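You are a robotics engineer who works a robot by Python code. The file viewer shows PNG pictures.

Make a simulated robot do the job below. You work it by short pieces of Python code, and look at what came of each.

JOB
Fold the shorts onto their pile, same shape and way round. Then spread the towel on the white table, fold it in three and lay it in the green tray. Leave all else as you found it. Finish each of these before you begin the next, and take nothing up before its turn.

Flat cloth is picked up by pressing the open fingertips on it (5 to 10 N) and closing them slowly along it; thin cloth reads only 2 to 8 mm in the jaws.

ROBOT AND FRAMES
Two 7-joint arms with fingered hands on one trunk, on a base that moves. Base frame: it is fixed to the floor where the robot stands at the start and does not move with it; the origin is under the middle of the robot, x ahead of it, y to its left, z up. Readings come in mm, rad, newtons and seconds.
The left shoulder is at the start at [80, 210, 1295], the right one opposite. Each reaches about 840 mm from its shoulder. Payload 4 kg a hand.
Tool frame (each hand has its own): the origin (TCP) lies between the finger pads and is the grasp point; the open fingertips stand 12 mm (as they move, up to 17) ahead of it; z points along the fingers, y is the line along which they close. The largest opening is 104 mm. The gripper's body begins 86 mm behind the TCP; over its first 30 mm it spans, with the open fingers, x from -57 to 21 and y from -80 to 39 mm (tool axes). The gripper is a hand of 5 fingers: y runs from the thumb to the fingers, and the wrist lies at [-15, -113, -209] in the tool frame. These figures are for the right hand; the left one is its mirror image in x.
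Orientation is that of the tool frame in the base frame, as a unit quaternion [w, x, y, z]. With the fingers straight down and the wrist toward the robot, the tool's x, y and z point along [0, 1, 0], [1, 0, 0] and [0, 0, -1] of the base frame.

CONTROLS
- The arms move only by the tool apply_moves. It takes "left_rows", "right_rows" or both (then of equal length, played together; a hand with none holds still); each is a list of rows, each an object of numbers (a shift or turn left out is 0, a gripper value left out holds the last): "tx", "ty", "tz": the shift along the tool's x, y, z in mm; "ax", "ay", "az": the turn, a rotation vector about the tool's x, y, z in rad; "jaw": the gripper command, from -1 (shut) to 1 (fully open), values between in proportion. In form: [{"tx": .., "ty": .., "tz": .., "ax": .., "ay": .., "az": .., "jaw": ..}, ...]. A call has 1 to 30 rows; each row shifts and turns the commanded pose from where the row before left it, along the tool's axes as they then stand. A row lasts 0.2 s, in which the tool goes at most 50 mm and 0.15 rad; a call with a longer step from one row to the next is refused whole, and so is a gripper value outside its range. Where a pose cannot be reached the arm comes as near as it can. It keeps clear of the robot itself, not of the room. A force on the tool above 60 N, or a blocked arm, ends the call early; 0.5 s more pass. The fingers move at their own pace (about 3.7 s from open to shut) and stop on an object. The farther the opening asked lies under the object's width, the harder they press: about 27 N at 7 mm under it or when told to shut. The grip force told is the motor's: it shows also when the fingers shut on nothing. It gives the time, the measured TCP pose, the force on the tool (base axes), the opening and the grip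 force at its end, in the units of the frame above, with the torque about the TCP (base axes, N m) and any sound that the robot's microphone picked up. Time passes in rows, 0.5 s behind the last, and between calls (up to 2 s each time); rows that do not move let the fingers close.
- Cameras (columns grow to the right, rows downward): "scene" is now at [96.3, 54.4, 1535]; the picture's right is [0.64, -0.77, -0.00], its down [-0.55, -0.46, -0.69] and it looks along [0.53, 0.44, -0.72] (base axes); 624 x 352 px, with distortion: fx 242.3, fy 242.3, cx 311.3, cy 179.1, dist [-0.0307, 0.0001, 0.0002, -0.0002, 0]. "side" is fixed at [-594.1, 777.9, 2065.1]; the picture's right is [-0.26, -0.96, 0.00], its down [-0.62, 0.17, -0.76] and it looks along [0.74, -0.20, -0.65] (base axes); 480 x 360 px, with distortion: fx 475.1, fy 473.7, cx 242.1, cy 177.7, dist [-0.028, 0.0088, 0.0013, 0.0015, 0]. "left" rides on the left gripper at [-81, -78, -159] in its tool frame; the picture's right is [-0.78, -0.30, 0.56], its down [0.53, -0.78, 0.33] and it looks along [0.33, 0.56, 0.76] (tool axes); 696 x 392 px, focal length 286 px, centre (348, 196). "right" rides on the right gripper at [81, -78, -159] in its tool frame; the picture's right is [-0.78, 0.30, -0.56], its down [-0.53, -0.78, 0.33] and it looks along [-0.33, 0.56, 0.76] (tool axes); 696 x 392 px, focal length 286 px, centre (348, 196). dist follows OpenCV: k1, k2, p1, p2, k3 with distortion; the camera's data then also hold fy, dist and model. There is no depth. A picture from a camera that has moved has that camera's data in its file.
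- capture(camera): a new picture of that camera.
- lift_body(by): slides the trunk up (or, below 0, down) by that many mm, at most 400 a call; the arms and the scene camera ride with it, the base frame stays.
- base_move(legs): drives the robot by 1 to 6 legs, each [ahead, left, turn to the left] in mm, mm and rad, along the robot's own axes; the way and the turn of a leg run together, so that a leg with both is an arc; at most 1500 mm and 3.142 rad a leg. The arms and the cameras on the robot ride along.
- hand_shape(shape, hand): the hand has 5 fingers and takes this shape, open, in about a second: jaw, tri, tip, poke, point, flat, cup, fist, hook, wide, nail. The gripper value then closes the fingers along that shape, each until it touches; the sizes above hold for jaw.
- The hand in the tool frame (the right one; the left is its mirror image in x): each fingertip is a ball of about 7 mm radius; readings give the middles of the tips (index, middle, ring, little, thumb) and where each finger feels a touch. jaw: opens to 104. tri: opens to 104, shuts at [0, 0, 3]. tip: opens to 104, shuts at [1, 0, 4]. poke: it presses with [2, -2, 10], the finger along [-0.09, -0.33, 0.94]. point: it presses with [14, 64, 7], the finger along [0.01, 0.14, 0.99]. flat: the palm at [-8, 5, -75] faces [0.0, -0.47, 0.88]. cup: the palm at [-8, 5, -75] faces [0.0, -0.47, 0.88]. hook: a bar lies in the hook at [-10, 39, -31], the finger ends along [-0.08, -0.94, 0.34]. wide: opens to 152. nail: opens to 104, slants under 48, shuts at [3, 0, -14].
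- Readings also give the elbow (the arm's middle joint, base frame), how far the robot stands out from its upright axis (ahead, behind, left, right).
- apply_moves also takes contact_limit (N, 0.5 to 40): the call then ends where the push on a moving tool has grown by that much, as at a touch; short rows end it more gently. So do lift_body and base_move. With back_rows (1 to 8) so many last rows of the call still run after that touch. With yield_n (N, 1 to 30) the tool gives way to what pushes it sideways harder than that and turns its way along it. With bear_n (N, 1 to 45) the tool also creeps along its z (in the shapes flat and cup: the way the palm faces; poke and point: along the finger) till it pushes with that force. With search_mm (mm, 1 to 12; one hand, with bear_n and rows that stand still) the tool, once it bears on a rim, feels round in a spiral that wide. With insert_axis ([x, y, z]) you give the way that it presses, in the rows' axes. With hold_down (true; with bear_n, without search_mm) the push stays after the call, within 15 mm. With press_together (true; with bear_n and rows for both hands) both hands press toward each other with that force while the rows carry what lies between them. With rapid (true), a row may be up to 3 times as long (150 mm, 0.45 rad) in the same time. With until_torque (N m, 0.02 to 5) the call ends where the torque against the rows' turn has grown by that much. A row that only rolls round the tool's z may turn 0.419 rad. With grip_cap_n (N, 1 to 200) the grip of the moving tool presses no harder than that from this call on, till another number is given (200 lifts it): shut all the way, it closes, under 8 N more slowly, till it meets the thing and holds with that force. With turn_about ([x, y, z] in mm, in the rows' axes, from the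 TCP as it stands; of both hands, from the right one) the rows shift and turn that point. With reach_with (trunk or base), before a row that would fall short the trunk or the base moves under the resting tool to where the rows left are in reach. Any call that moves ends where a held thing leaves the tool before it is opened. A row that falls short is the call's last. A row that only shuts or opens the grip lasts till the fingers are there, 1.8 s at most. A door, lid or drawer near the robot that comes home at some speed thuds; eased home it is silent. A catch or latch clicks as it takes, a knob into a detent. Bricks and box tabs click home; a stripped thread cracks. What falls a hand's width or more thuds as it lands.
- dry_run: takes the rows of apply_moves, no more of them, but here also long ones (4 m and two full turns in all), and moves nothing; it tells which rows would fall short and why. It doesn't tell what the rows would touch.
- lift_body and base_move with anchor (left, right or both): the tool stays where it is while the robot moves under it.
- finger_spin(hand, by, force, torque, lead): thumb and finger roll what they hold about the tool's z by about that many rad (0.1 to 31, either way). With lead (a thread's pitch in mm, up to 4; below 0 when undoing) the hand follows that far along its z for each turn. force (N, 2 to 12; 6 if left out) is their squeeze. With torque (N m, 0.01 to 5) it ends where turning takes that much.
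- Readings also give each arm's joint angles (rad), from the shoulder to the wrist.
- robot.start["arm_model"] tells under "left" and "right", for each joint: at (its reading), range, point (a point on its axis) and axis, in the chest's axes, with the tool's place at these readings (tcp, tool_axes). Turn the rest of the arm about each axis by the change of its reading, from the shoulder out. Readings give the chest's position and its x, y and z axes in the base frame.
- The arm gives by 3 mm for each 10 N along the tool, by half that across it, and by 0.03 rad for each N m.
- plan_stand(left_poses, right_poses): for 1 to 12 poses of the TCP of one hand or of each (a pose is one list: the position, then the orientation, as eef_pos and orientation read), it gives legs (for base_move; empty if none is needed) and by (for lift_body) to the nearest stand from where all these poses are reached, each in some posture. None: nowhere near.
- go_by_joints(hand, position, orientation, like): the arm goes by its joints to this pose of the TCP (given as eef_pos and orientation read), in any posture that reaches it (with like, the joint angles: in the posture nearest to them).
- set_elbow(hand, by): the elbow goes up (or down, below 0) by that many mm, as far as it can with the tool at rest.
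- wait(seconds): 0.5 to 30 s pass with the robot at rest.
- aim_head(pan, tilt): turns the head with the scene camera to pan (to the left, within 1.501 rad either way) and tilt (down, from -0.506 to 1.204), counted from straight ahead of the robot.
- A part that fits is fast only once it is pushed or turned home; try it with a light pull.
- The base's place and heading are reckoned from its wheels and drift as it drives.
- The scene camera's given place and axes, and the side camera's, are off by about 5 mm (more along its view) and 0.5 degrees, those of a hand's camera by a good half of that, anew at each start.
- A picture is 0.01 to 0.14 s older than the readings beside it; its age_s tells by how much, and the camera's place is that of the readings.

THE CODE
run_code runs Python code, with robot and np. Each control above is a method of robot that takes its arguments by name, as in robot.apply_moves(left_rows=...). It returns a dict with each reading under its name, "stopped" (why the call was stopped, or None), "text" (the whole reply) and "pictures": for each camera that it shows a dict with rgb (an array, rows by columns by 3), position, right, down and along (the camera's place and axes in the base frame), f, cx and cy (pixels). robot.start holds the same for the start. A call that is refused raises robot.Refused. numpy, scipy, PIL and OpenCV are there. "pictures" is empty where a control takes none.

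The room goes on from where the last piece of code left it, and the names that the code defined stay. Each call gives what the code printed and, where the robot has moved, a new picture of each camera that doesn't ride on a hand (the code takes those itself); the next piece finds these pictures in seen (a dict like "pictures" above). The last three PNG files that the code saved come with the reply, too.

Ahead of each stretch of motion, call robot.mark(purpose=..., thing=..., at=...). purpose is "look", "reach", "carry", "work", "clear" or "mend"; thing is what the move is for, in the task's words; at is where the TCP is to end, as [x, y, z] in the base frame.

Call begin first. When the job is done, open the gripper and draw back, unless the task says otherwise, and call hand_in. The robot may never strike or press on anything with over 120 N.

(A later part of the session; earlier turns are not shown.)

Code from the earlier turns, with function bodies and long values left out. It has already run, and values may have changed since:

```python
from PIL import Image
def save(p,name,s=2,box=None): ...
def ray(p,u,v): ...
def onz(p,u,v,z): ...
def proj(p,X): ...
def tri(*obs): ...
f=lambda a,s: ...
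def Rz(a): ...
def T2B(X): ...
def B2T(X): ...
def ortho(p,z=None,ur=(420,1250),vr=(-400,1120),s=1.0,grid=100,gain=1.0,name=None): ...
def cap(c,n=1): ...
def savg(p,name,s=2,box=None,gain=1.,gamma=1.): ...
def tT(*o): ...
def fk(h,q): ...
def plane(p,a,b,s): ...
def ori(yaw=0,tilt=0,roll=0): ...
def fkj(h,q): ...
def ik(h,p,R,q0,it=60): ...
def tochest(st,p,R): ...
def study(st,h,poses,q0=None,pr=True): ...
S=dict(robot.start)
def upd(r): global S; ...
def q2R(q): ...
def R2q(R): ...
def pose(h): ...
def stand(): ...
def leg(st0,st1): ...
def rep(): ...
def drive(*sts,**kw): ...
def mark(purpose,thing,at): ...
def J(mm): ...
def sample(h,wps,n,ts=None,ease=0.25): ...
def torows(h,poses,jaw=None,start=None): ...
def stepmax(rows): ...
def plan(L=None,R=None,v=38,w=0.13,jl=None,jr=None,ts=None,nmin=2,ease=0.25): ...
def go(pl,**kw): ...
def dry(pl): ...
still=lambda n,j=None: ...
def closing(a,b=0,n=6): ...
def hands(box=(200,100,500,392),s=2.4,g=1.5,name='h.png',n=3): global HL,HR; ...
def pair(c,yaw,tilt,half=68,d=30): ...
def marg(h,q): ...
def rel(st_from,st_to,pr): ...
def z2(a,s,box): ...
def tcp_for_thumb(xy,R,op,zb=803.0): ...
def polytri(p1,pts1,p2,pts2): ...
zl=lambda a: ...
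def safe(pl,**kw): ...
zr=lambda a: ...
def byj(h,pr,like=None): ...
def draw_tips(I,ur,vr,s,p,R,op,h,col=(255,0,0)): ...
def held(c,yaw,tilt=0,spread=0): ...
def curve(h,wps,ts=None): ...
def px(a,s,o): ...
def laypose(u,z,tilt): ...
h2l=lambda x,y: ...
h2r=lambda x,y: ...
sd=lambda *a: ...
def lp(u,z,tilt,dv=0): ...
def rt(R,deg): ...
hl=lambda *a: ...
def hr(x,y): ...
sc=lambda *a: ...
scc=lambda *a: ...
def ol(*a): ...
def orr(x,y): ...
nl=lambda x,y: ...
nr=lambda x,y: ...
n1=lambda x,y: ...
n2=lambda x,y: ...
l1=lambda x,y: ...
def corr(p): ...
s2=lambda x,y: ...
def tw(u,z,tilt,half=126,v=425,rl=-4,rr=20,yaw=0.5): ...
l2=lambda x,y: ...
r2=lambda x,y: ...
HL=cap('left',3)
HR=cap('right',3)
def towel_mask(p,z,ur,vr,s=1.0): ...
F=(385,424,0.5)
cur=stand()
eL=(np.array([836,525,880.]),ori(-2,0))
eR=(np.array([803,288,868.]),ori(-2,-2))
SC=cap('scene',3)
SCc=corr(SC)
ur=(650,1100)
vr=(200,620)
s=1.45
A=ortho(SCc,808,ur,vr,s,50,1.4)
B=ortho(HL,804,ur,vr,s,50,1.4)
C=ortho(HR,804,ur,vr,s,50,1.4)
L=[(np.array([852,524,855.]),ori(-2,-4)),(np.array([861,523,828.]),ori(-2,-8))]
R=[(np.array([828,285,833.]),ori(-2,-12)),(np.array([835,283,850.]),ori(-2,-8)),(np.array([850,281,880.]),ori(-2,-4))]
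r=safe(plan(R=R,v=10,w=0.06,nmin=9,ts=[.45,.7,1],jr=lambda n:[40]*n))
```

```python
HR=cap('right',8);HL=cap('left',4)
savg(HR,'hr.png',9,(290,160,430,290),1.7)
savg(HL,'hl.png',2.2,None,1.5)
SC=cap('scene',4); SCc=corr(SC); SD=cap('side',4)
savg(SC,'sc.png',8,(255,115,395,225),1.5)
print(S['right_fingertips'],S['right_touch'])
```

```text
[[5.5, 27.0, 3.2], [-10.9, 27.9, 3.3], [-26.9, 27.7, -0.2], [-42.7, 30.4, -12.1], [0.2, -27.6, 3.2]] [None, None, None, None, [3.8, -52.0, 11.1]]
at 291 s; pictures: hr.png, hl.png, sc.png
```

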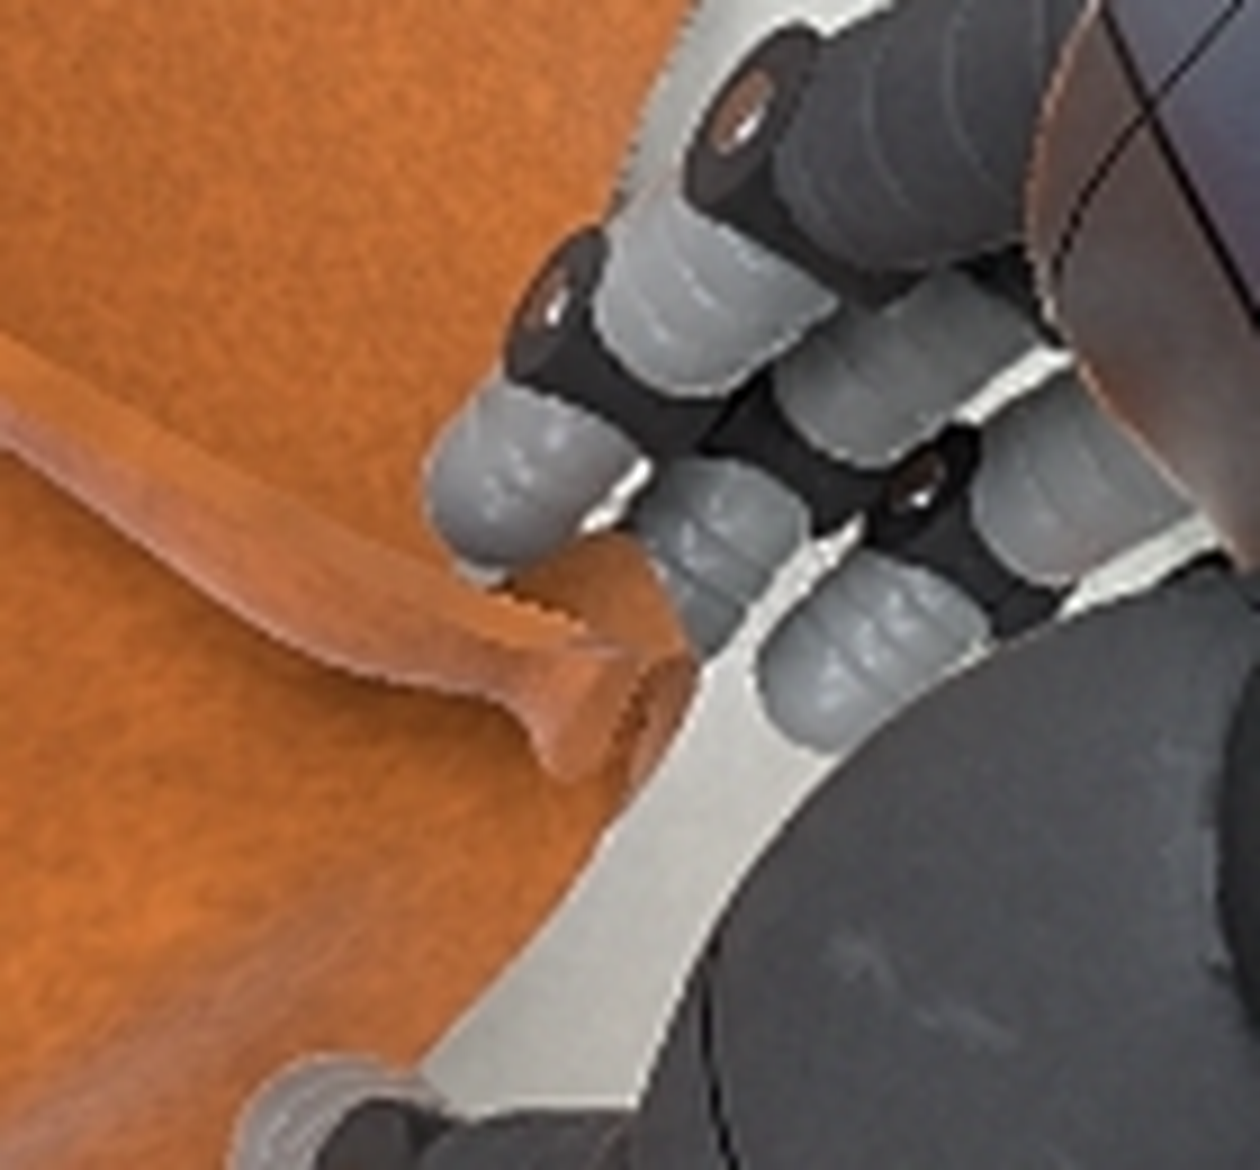

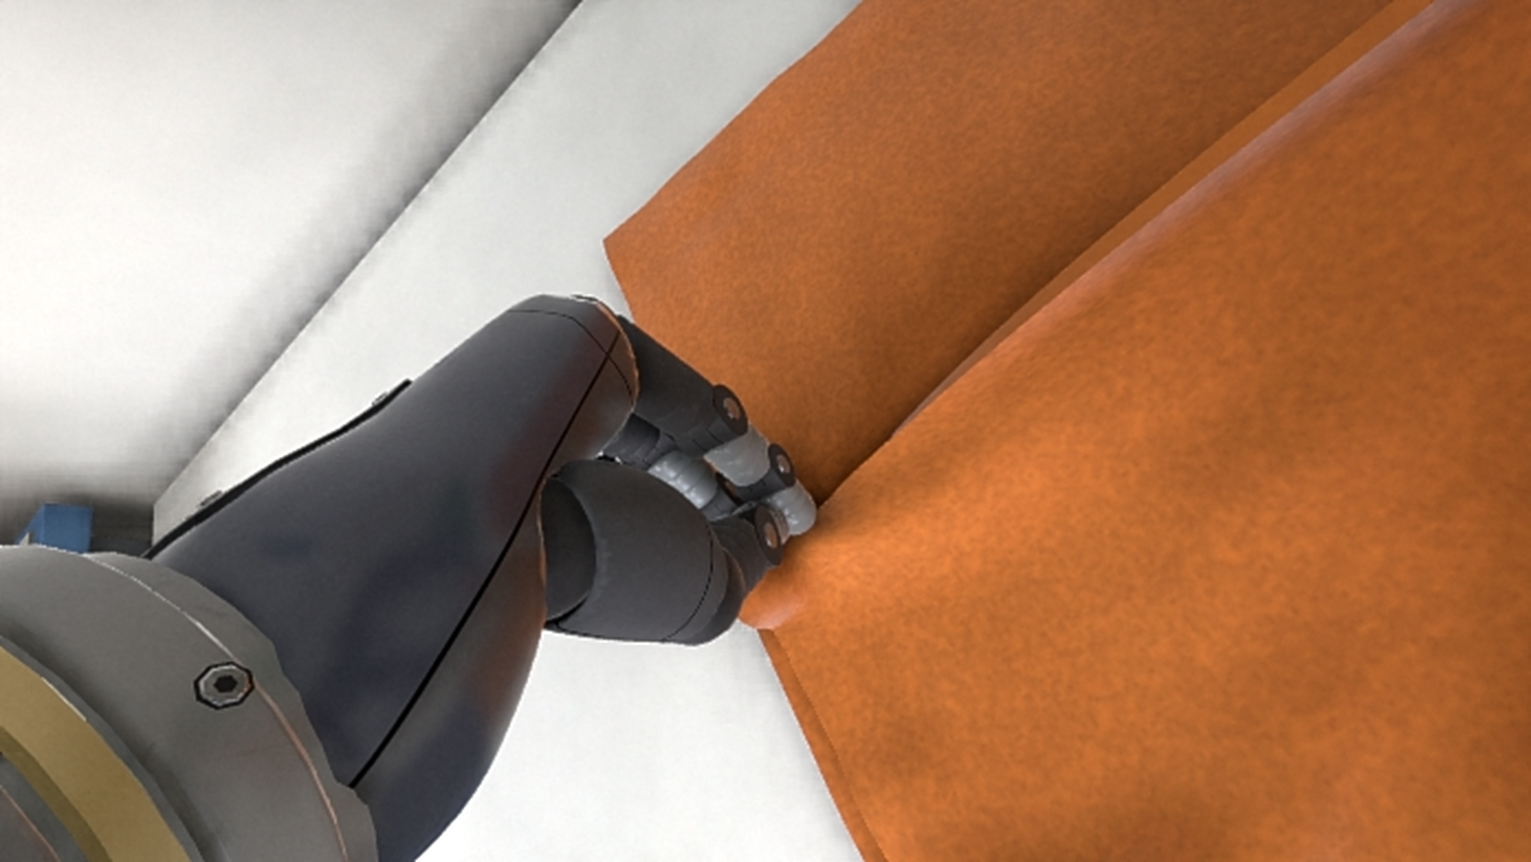

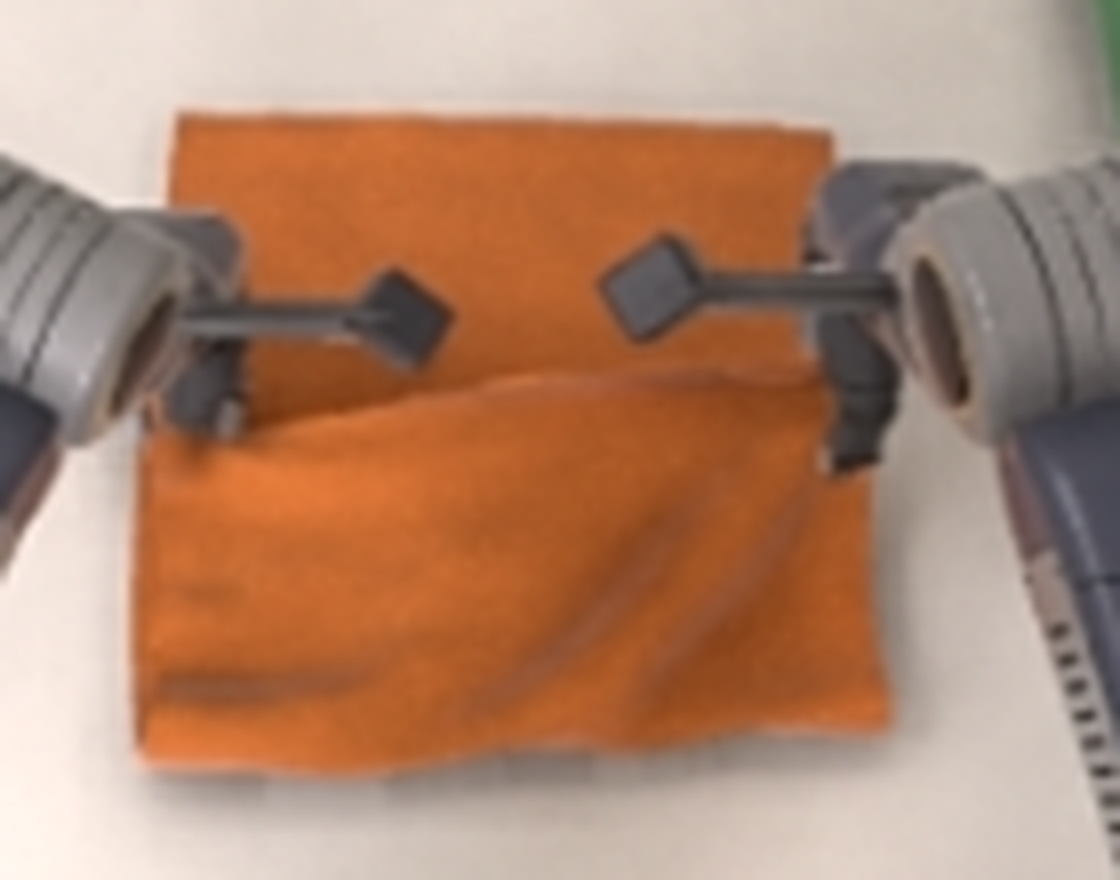

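```python
mark('mend','towel',(795,283,820))
R=[(np.array([812,283,868.]),ori(-2,0)),(np.array([793,284,842.]),ori(-2,6)),(np.array([792,284,826.]),ori(-2,10))]
r=safe(plan(R=R,v=11,w=0.06)); rep()
hands(box=(0,0,696,392),s=1.3,g=1.2)
SC=cap('scene',3); SCc=corr(SC)
ur=(650,1100);vr=(200,620);s=1.45
A=ortho(SCc,808,ur,vr,s,50,1.4);B=ortho(HL,806,ur,vr,s,50,1.4);C=ortho(HR,806,ur,vr,s,50,1.4)
Image.fromarray(np.hstack([np.array(A),np.array(B),np.array(C)])).save('o.png')
```

```text
t 294.2 stopped None stand [3.8600e+02 4.2060e+02 1.0000e-01 1.2946e+03]
left [861.2 523.5 828. ] z [-0.14  0.   -0.99] y [ 0.99 -0.03 -0.14] F [-2.2 -0.7  0.3] open 0.0 grip 26.8 elb [ 512.  674. 1000.] q [ 0.44  0.24 -0.9   1.52 -0.02 -1.21  0.45]
right [791.6 284.  826.2] z [ 0.17 -0.01 -0.99] y [ 0.98 -0.04  0.17] F [0.7 0.6 0. ] open 40.7 grip 0.1 elb [ 342.  281. 1030.] q [ 0.56 -0.44 -0.57  1.82 -0.27 -0.63  0.05]
at 294 s; pictures: scene, side, h.png, o.png
```

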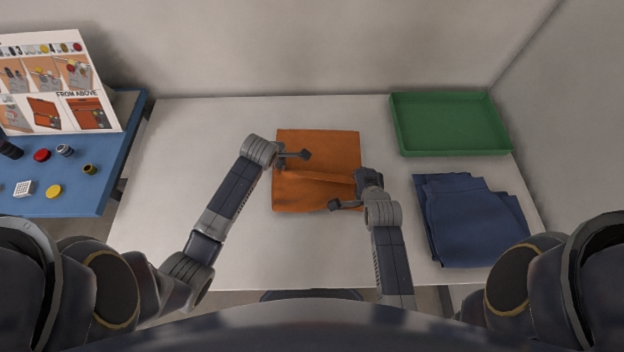

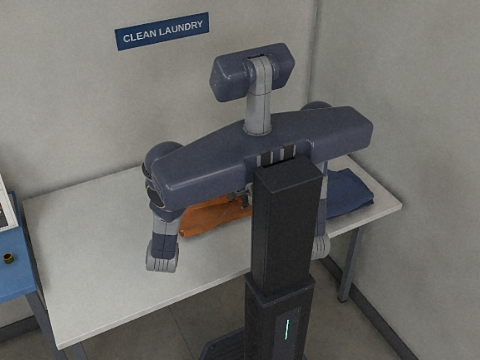

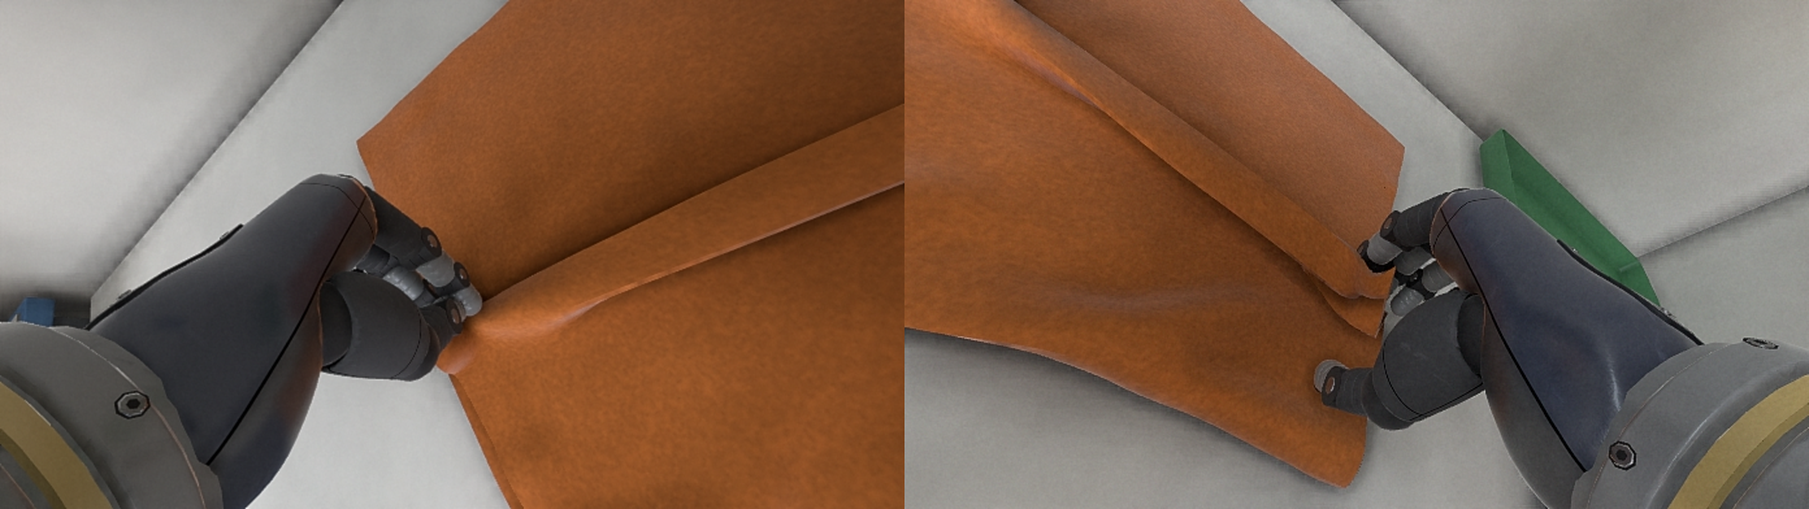

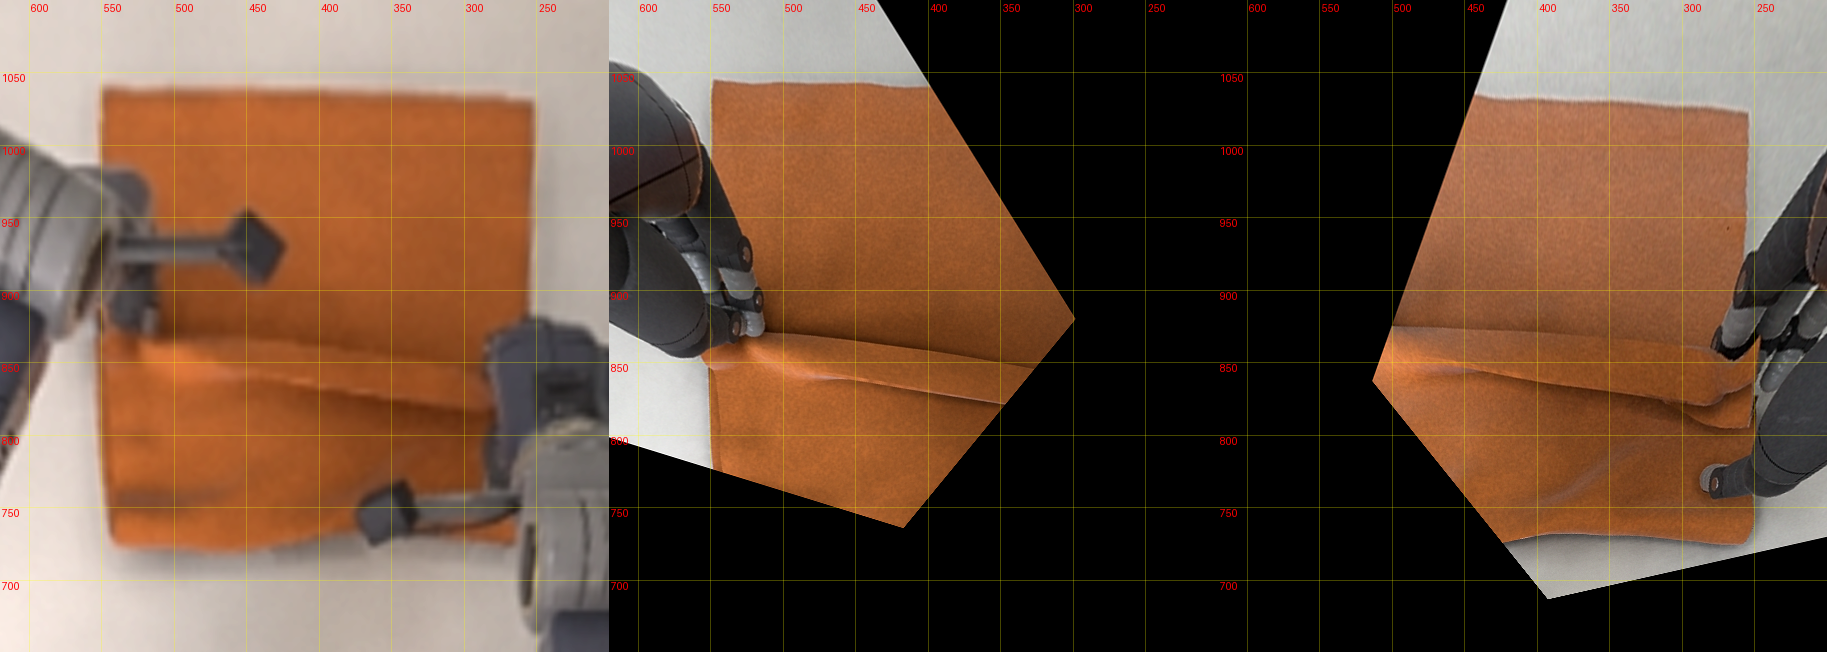

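```python
qL=np.array(S['left_joint angles']);qR=np.array(S['right_joint angles'])
for tl in (-5,-15):
    study(stand(),'left',[(np.array([800,523,900.]),ori(-2,tl)),(np.array([705,525,935.]),ori(-2,tl))],qL)
    study(stand(),'right',[(np.array([750,284,890.]),ori(-2,tl)),(np.array([668,286,918.]),ori(-2,tl))],qR)
pl=plan(L=[(np.array([800,523,900.]),ori(-2,-10)),(np.array([705,525,935.]),ori(-2,-12))],R=[(np.array([750,284,890.]),ori(-2,-2)),(np.array([668,286,918.]),ori(-2,-12))],v=20,w=0.08)
dry(pl)
```

```text
l [800. 523. 900.] err 0.0 [ 0.54  0.02 -0.9   1.92 -0.16 -1.4   0.31] elb [450. 640. 995.]
l [705. 525. 935.] err 0.0 [ 0.53 -0.42 -0.84  2.25 -0.39 -1.39  0.1 ] elb [ 340.  574. 1027.]
r [750. 284. 890.] err 0.0 [ 0.61 -0.31 -0.75  2.06 -0.27 -1.27  0.1 ] elb [ 370.  259. 1014.]
r [668. 286. 918.] err 0.0 [ 0.45 -0.67 -0.6   2.32 -0.38 -1.17  0.02] elb [ 280.  288. 1070.]
l [800. 523. 900.] err 0.0 [ 0.46  0.23 -0.88  1.82  0.03 -1.61  0.41] elb [ 507.  669. 1000.]
l [705. 525. 935.] err 0.0 [ 0.56 -0.14 -0.94  2.18 -0.23 -1.72  0.24] elb [411. 616. 999.]
r [750. 284. 890.] err 0.0 [ 0.65 -0.08 -0.86  1.99 -0.15 -1.56  0.21] elb [425. 221. 997.]
r [668. 286. 918.] err 0.0 [ 0.62 -0.47 -0.77  2.27 -0.35 -1.52  0.01] elb [ 335.  286. 1034.]
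12 rows every row is in reach
left fingertips at the last pose, as now bent (base frame): [[583.0, 657.0, 930.0], [578.0, 675.0, 931.0], [572.0, 691.0, 936.0], [573.0, 706.0, 947.0], [582.0, 665.0, 936.0]]
right fingertips at the last pose, as now bent (base frame): [[616.0, 433.0, 908.0], [620.0, 416.0, 908.0], [624.0, 401.0, 912.0], [630.0, 385.0, 923.0], [565.0, 417.0, 920.0]]
at 294 s; pictures: scene, side
```

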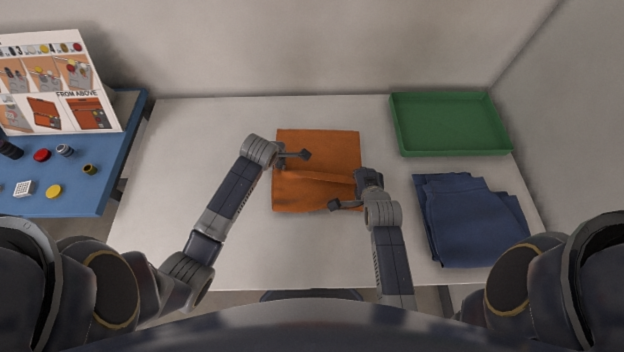

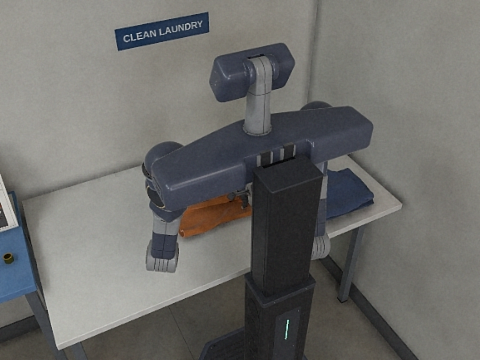

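```python
mark('mend','towel',(858,523,826))
pl=plan(L=[(np.array([812,523,895.]),ori(-2,-10)),(np.array([708,525,936.]),ori(-2,-12))],R=[(np.array([755,284,885.]),ori(-2,-2)),(np.array([668,286,920.]),ori(-2,-12))],v=20,w=0.08)
r=safe(pl); rep()
hands(box=(0,0,696,392),s=1.3,g=1.2)
SC=cap('scene',3); SCc=corr(SC)
savg(SC,'sc.png',5,(220,100,420,270),1.5)
```

```text
t 297.4 stopped None stand [3.8600e+02 4.2060e+02 1.0000e-01 1.2951e+03]
left [707.6 525.5 936.4] z [-0.2   0.01 -0.98] y [ 0.98 -0.03 -0.2 ] F [-0.7 -0.6 -1.4] open 0.0 grip 27.2 elb [ 397.  618. 1003.] q [ 0.46 -0.19 -0.86  2.2  -0.28 -1.65  0.24]
right [668.3 286.1 919.8] z [-0.2   0.01 -0.98] y [ 0.98 -0.04 -0.2 ] F [ 1.6 -0.  -1.1] open 40.2 grip 0.0 elb [ 317.  283. 1044.] q [ 0.5  -0.53 -0.66  2.31 -0.34 -1.42  0.03]
at 298 s; pictures: scene, side, h.png, sc.png
```

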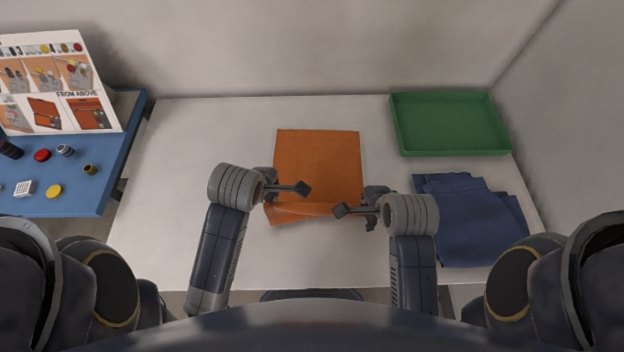

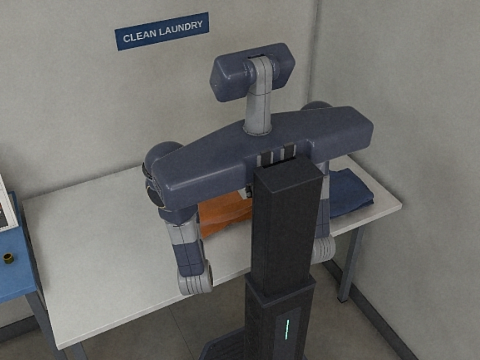

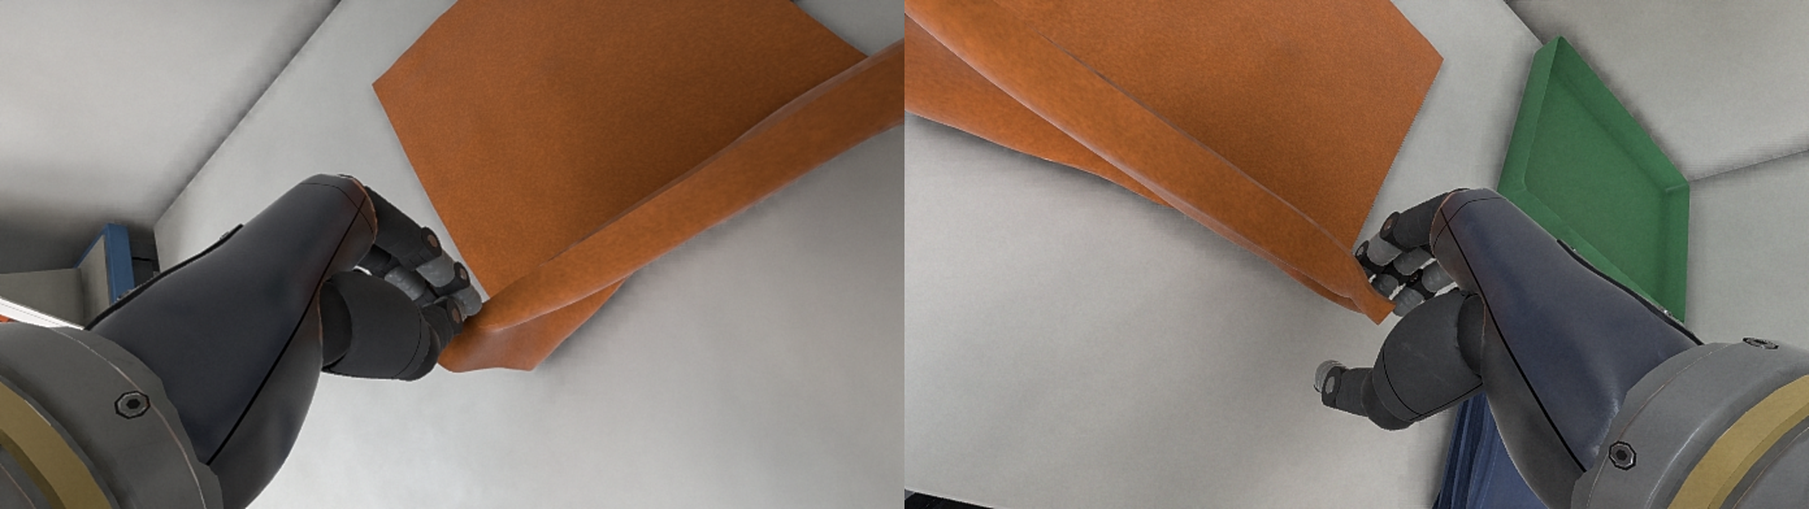

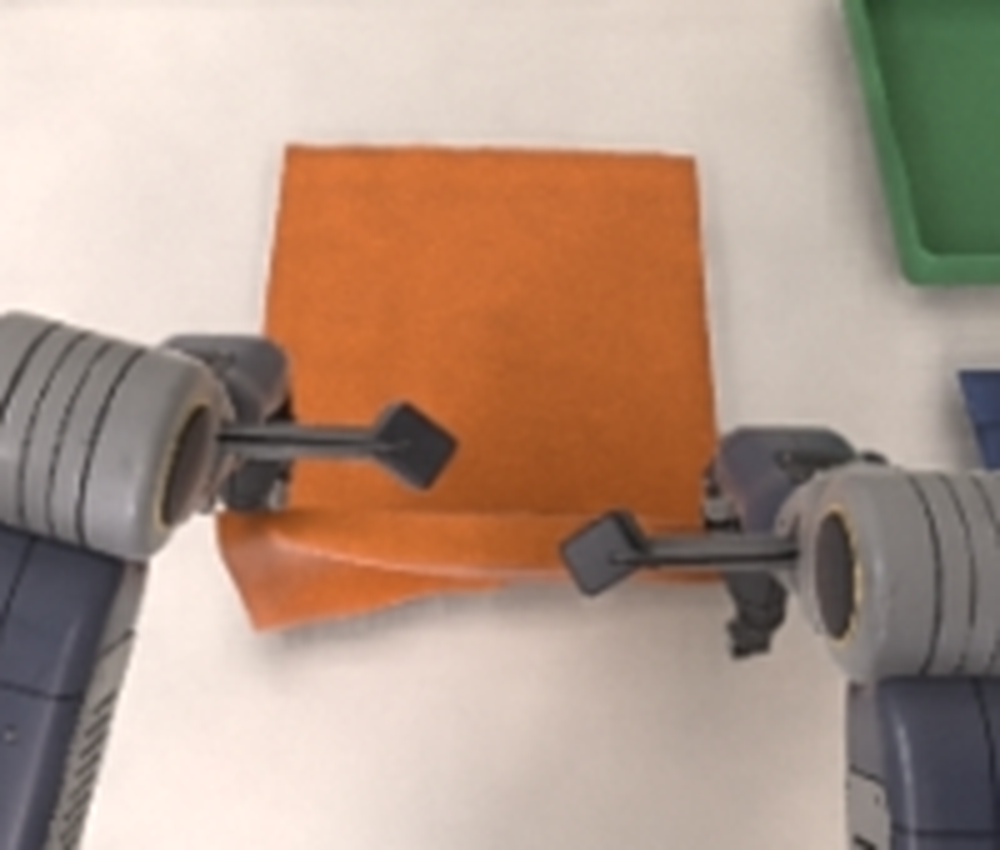

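```python
s5=lambda x,y:(SCc,*px((x,y),5,(220,100)))
print([B2T(onz(*s5(*q),808)).round() for q in ((258,630),(350,613),(430,594),(490,587))])
print([B2T(onz(*h2r(*q),808)).round() for q in ((910,112),(1000,148),(1080,170),(1165,207))])
print([B2T(onz(*h2l(*q),808)).round() for q in ((532,370),(580,326),(625,280))])
print('right corner',tT(h2r(1380,323),h2r(1380,323)) if 0 else '')
savg(HR,'hr.png',6,(230,130,430,290),1.7)
savg(HL,'hl.png',6,(300,170,500,310),1.7)
```

```text
[array([677., 541., 808.]), array([688., 487., 808.]), array([700., 439., 808.]), array([704., 403., 808.])]
[array([679., 532., 808.]), array([685., 492., 808.]), array([697., 454., 808.]), array([703., 401., 808.])]
[array([678., 543., 808.]), array([688., 493., 808.]), array([701., 447., 808.])]
right corner
at 298 s; pictures: hr.png, hl.png
```

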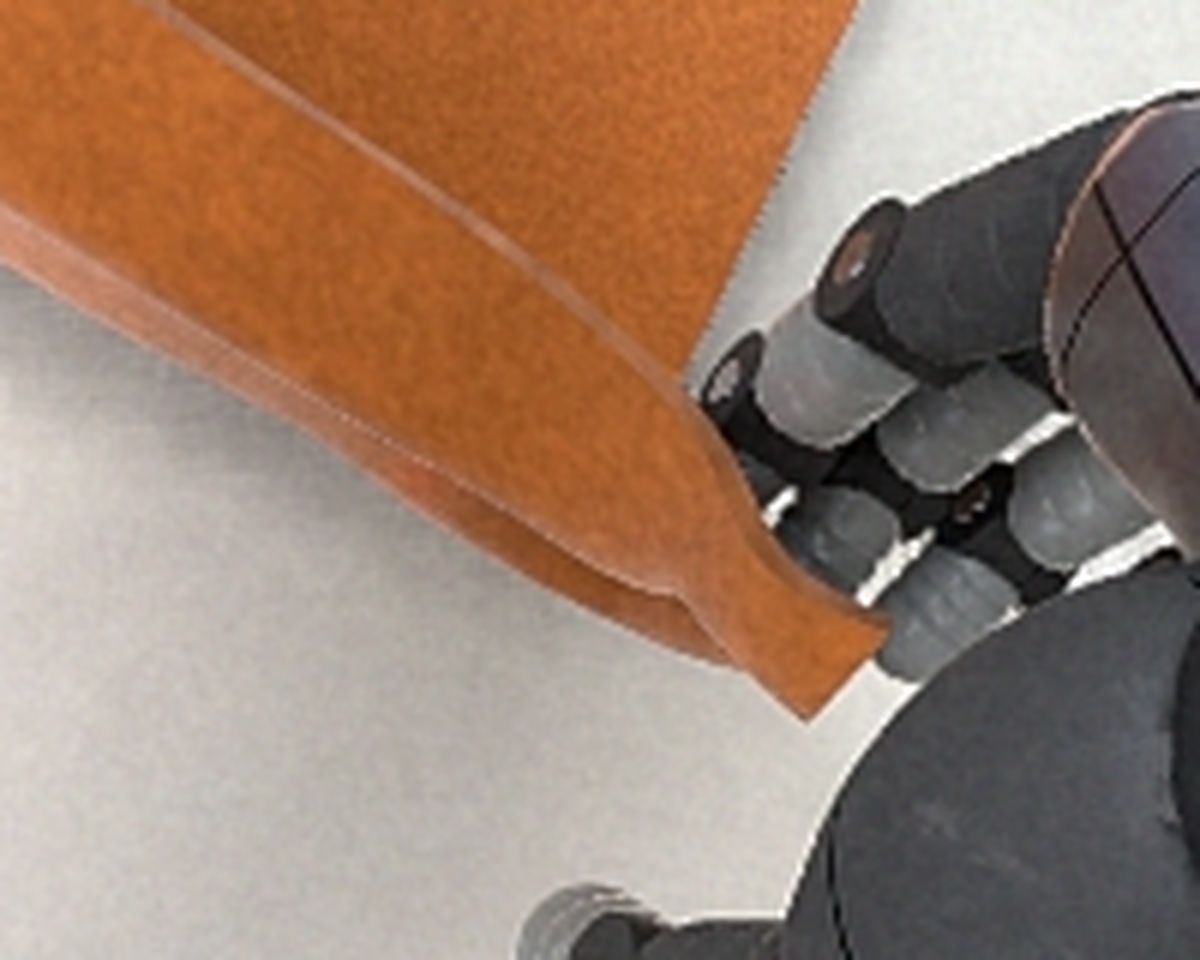

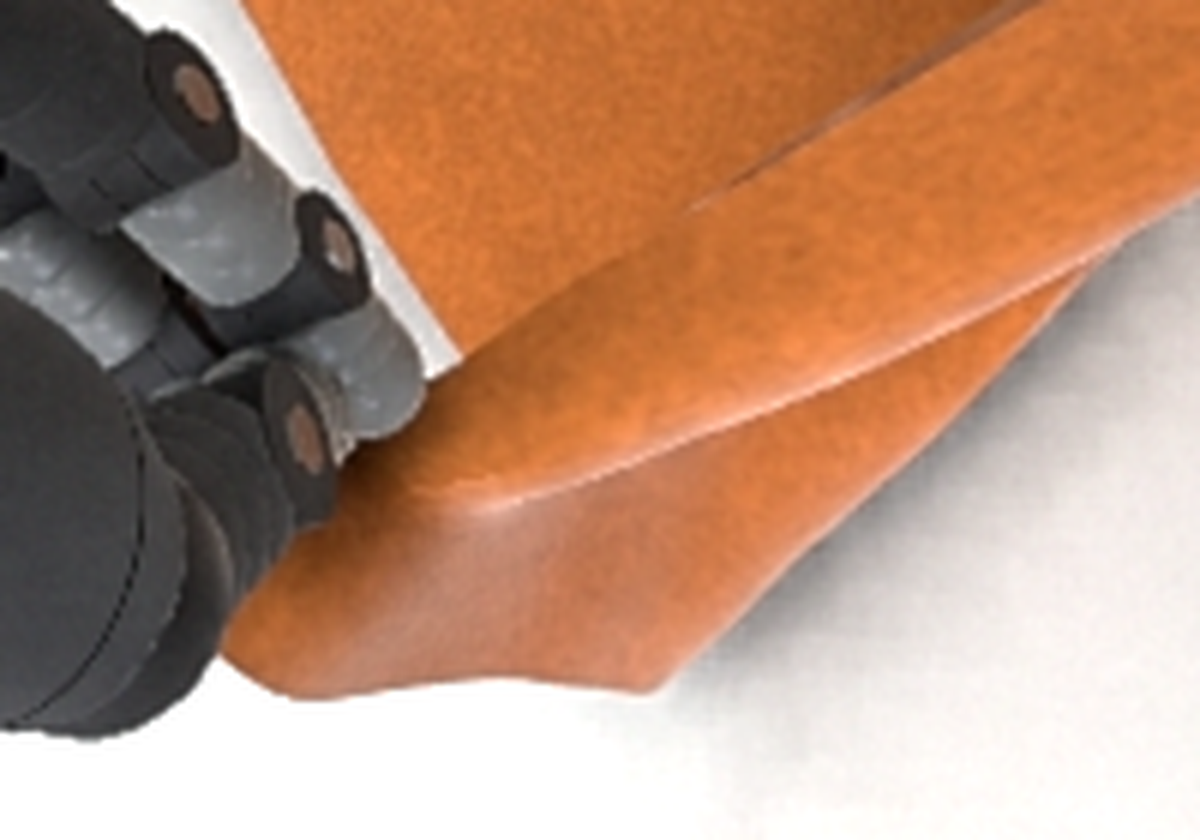

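```python
L=[(np.array([712,525,922.]),ori(-2,-12)),(np.array([775,524,895.]),ori(-2,-10)),(np.array([835,523,862.]),ori(-2,-8))]
R=[(np.array([672,286,886.]),ori(-2,-12)),(np.array([730,285,868.]),ori(-2,-6)),(np.array([785,284,852.]),ori(-2,0))]
r=safe(plan(L=L,R=R,v=16,w=0.08,ts=[.25,.63,1])); rep()
hands(box=(0,0,696,392),s=1.3,g=1.2)
SC=cap('scene',3); SCc=corr(SC)
ur=(650,1100);vr=(200,620);s=1.45
A=ortho(SCc,808,ur,vr,s,50,1.4);B=ortho(HL,806,ur,vr,s,50,1.4);C=ortho(HR,806,ur,vr,s,50,1.4)
Image.fromarray(np.hstack([np.array(A),np.array(B),np.array(C)])).save('o.png')
```

```text
t 301.4 stopped None stand [3.8600e+02 4.2060e+02 1.0000e-01 1.2951e+03]
left [835.6 522.1 860.8] z [-0.14  0.01 -0.99] y [ 0.99 -0.04 -0.14] F [-1.  -0.8 -0.8] open 0.0 grip 26.8 elb [493. 666. 998.] q [ 0.47  0.18 -0.9   1.69 -0.06 -1.34  0.4 ]
right [784.6 284.4 851.5] z [-0.01 -0.   -1.  ] y [ 1.   -0.03 -0.01] F [ 0.6  0.1 -1.1] open 39.5 grip 0.0 elb [ 374.  248. 1011.] q [ 0.46 -0.28 -0.58  1.91 -0.24 -1.04  0.15]
at 301 s; pictures: scene, side, h.png, o.png
```

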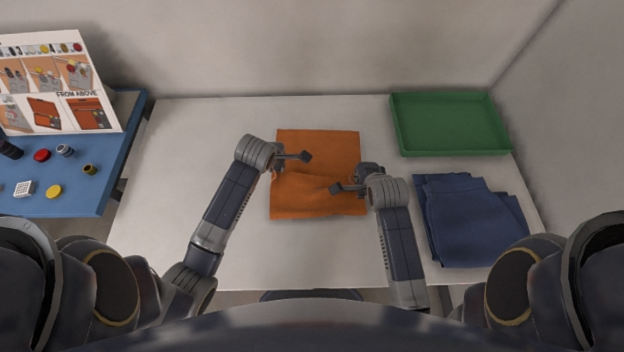

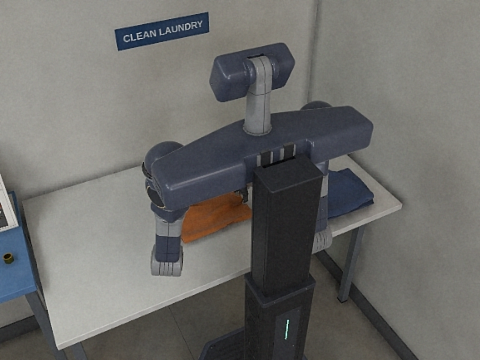

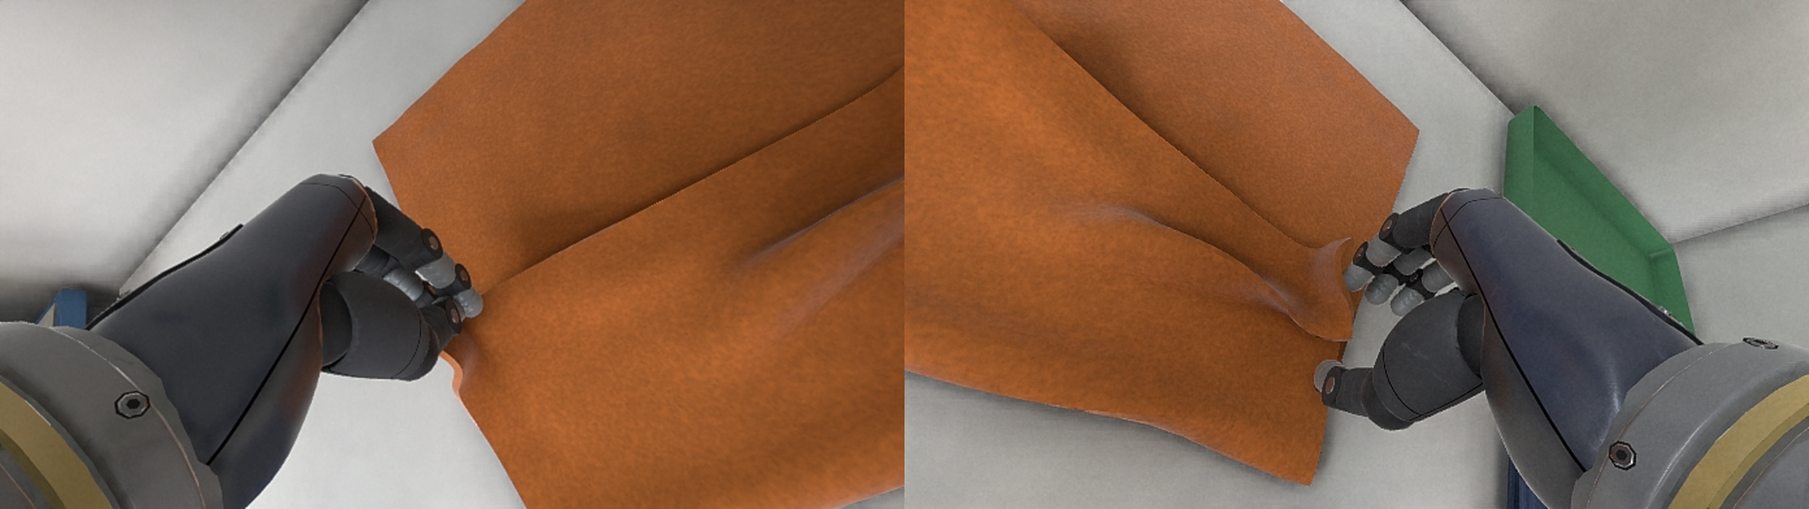

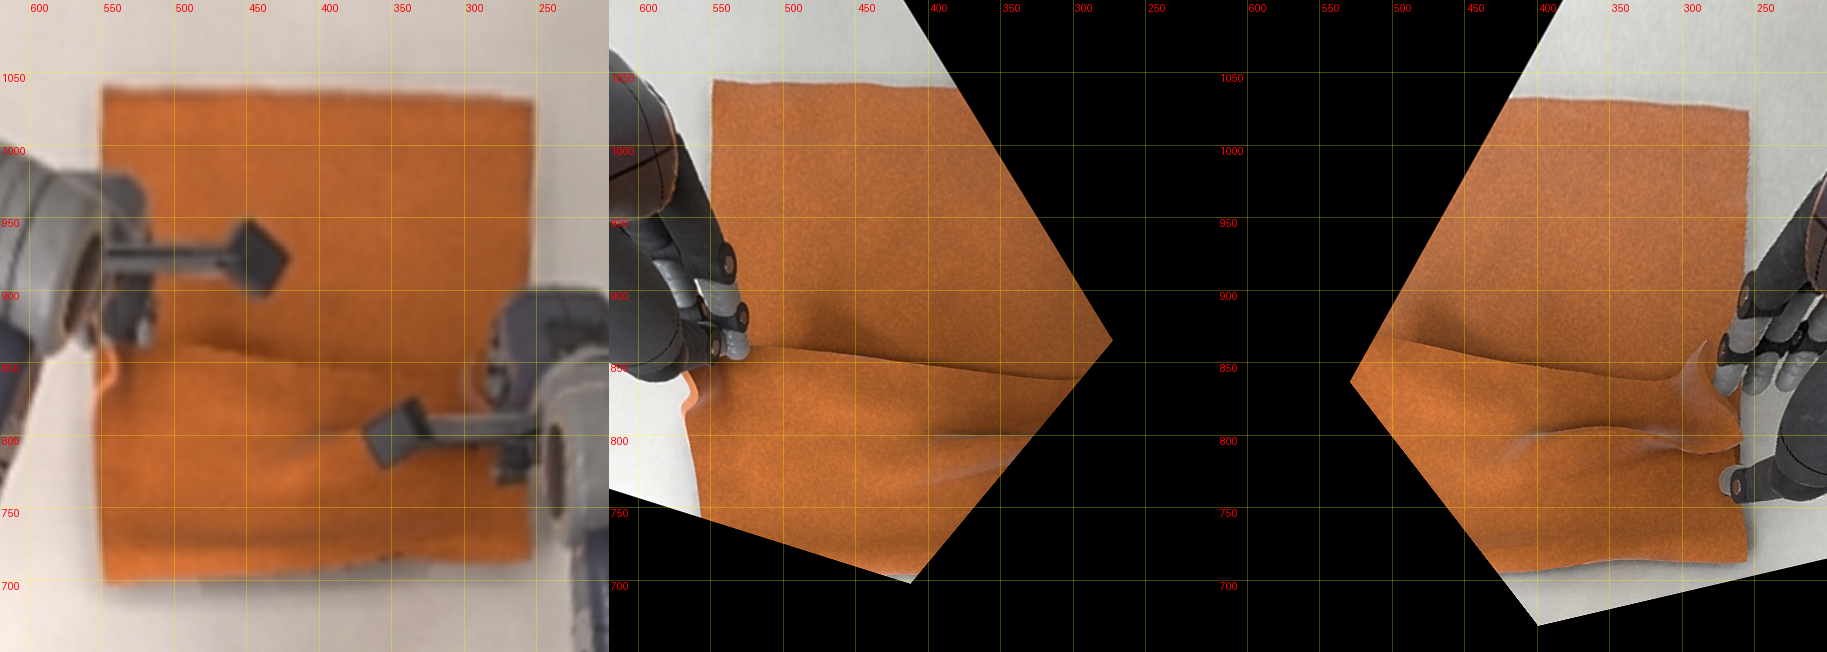

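```python
HR=cap('right',8);HL=cap('left',6);SC=cap('scene',8);SCc=corr(SC)
HRa=HR
savg(HR,'hr.png',7,(220,150,400,310),1.7)
savg(SC,'sc.png',11,(300,150,390,225),1.6)
savg(HL,'hl.png',3.2,(276,0,696,392),1.6)
```

```text
at 301 s; pictures: hr.png, sc.png, hl.png
```

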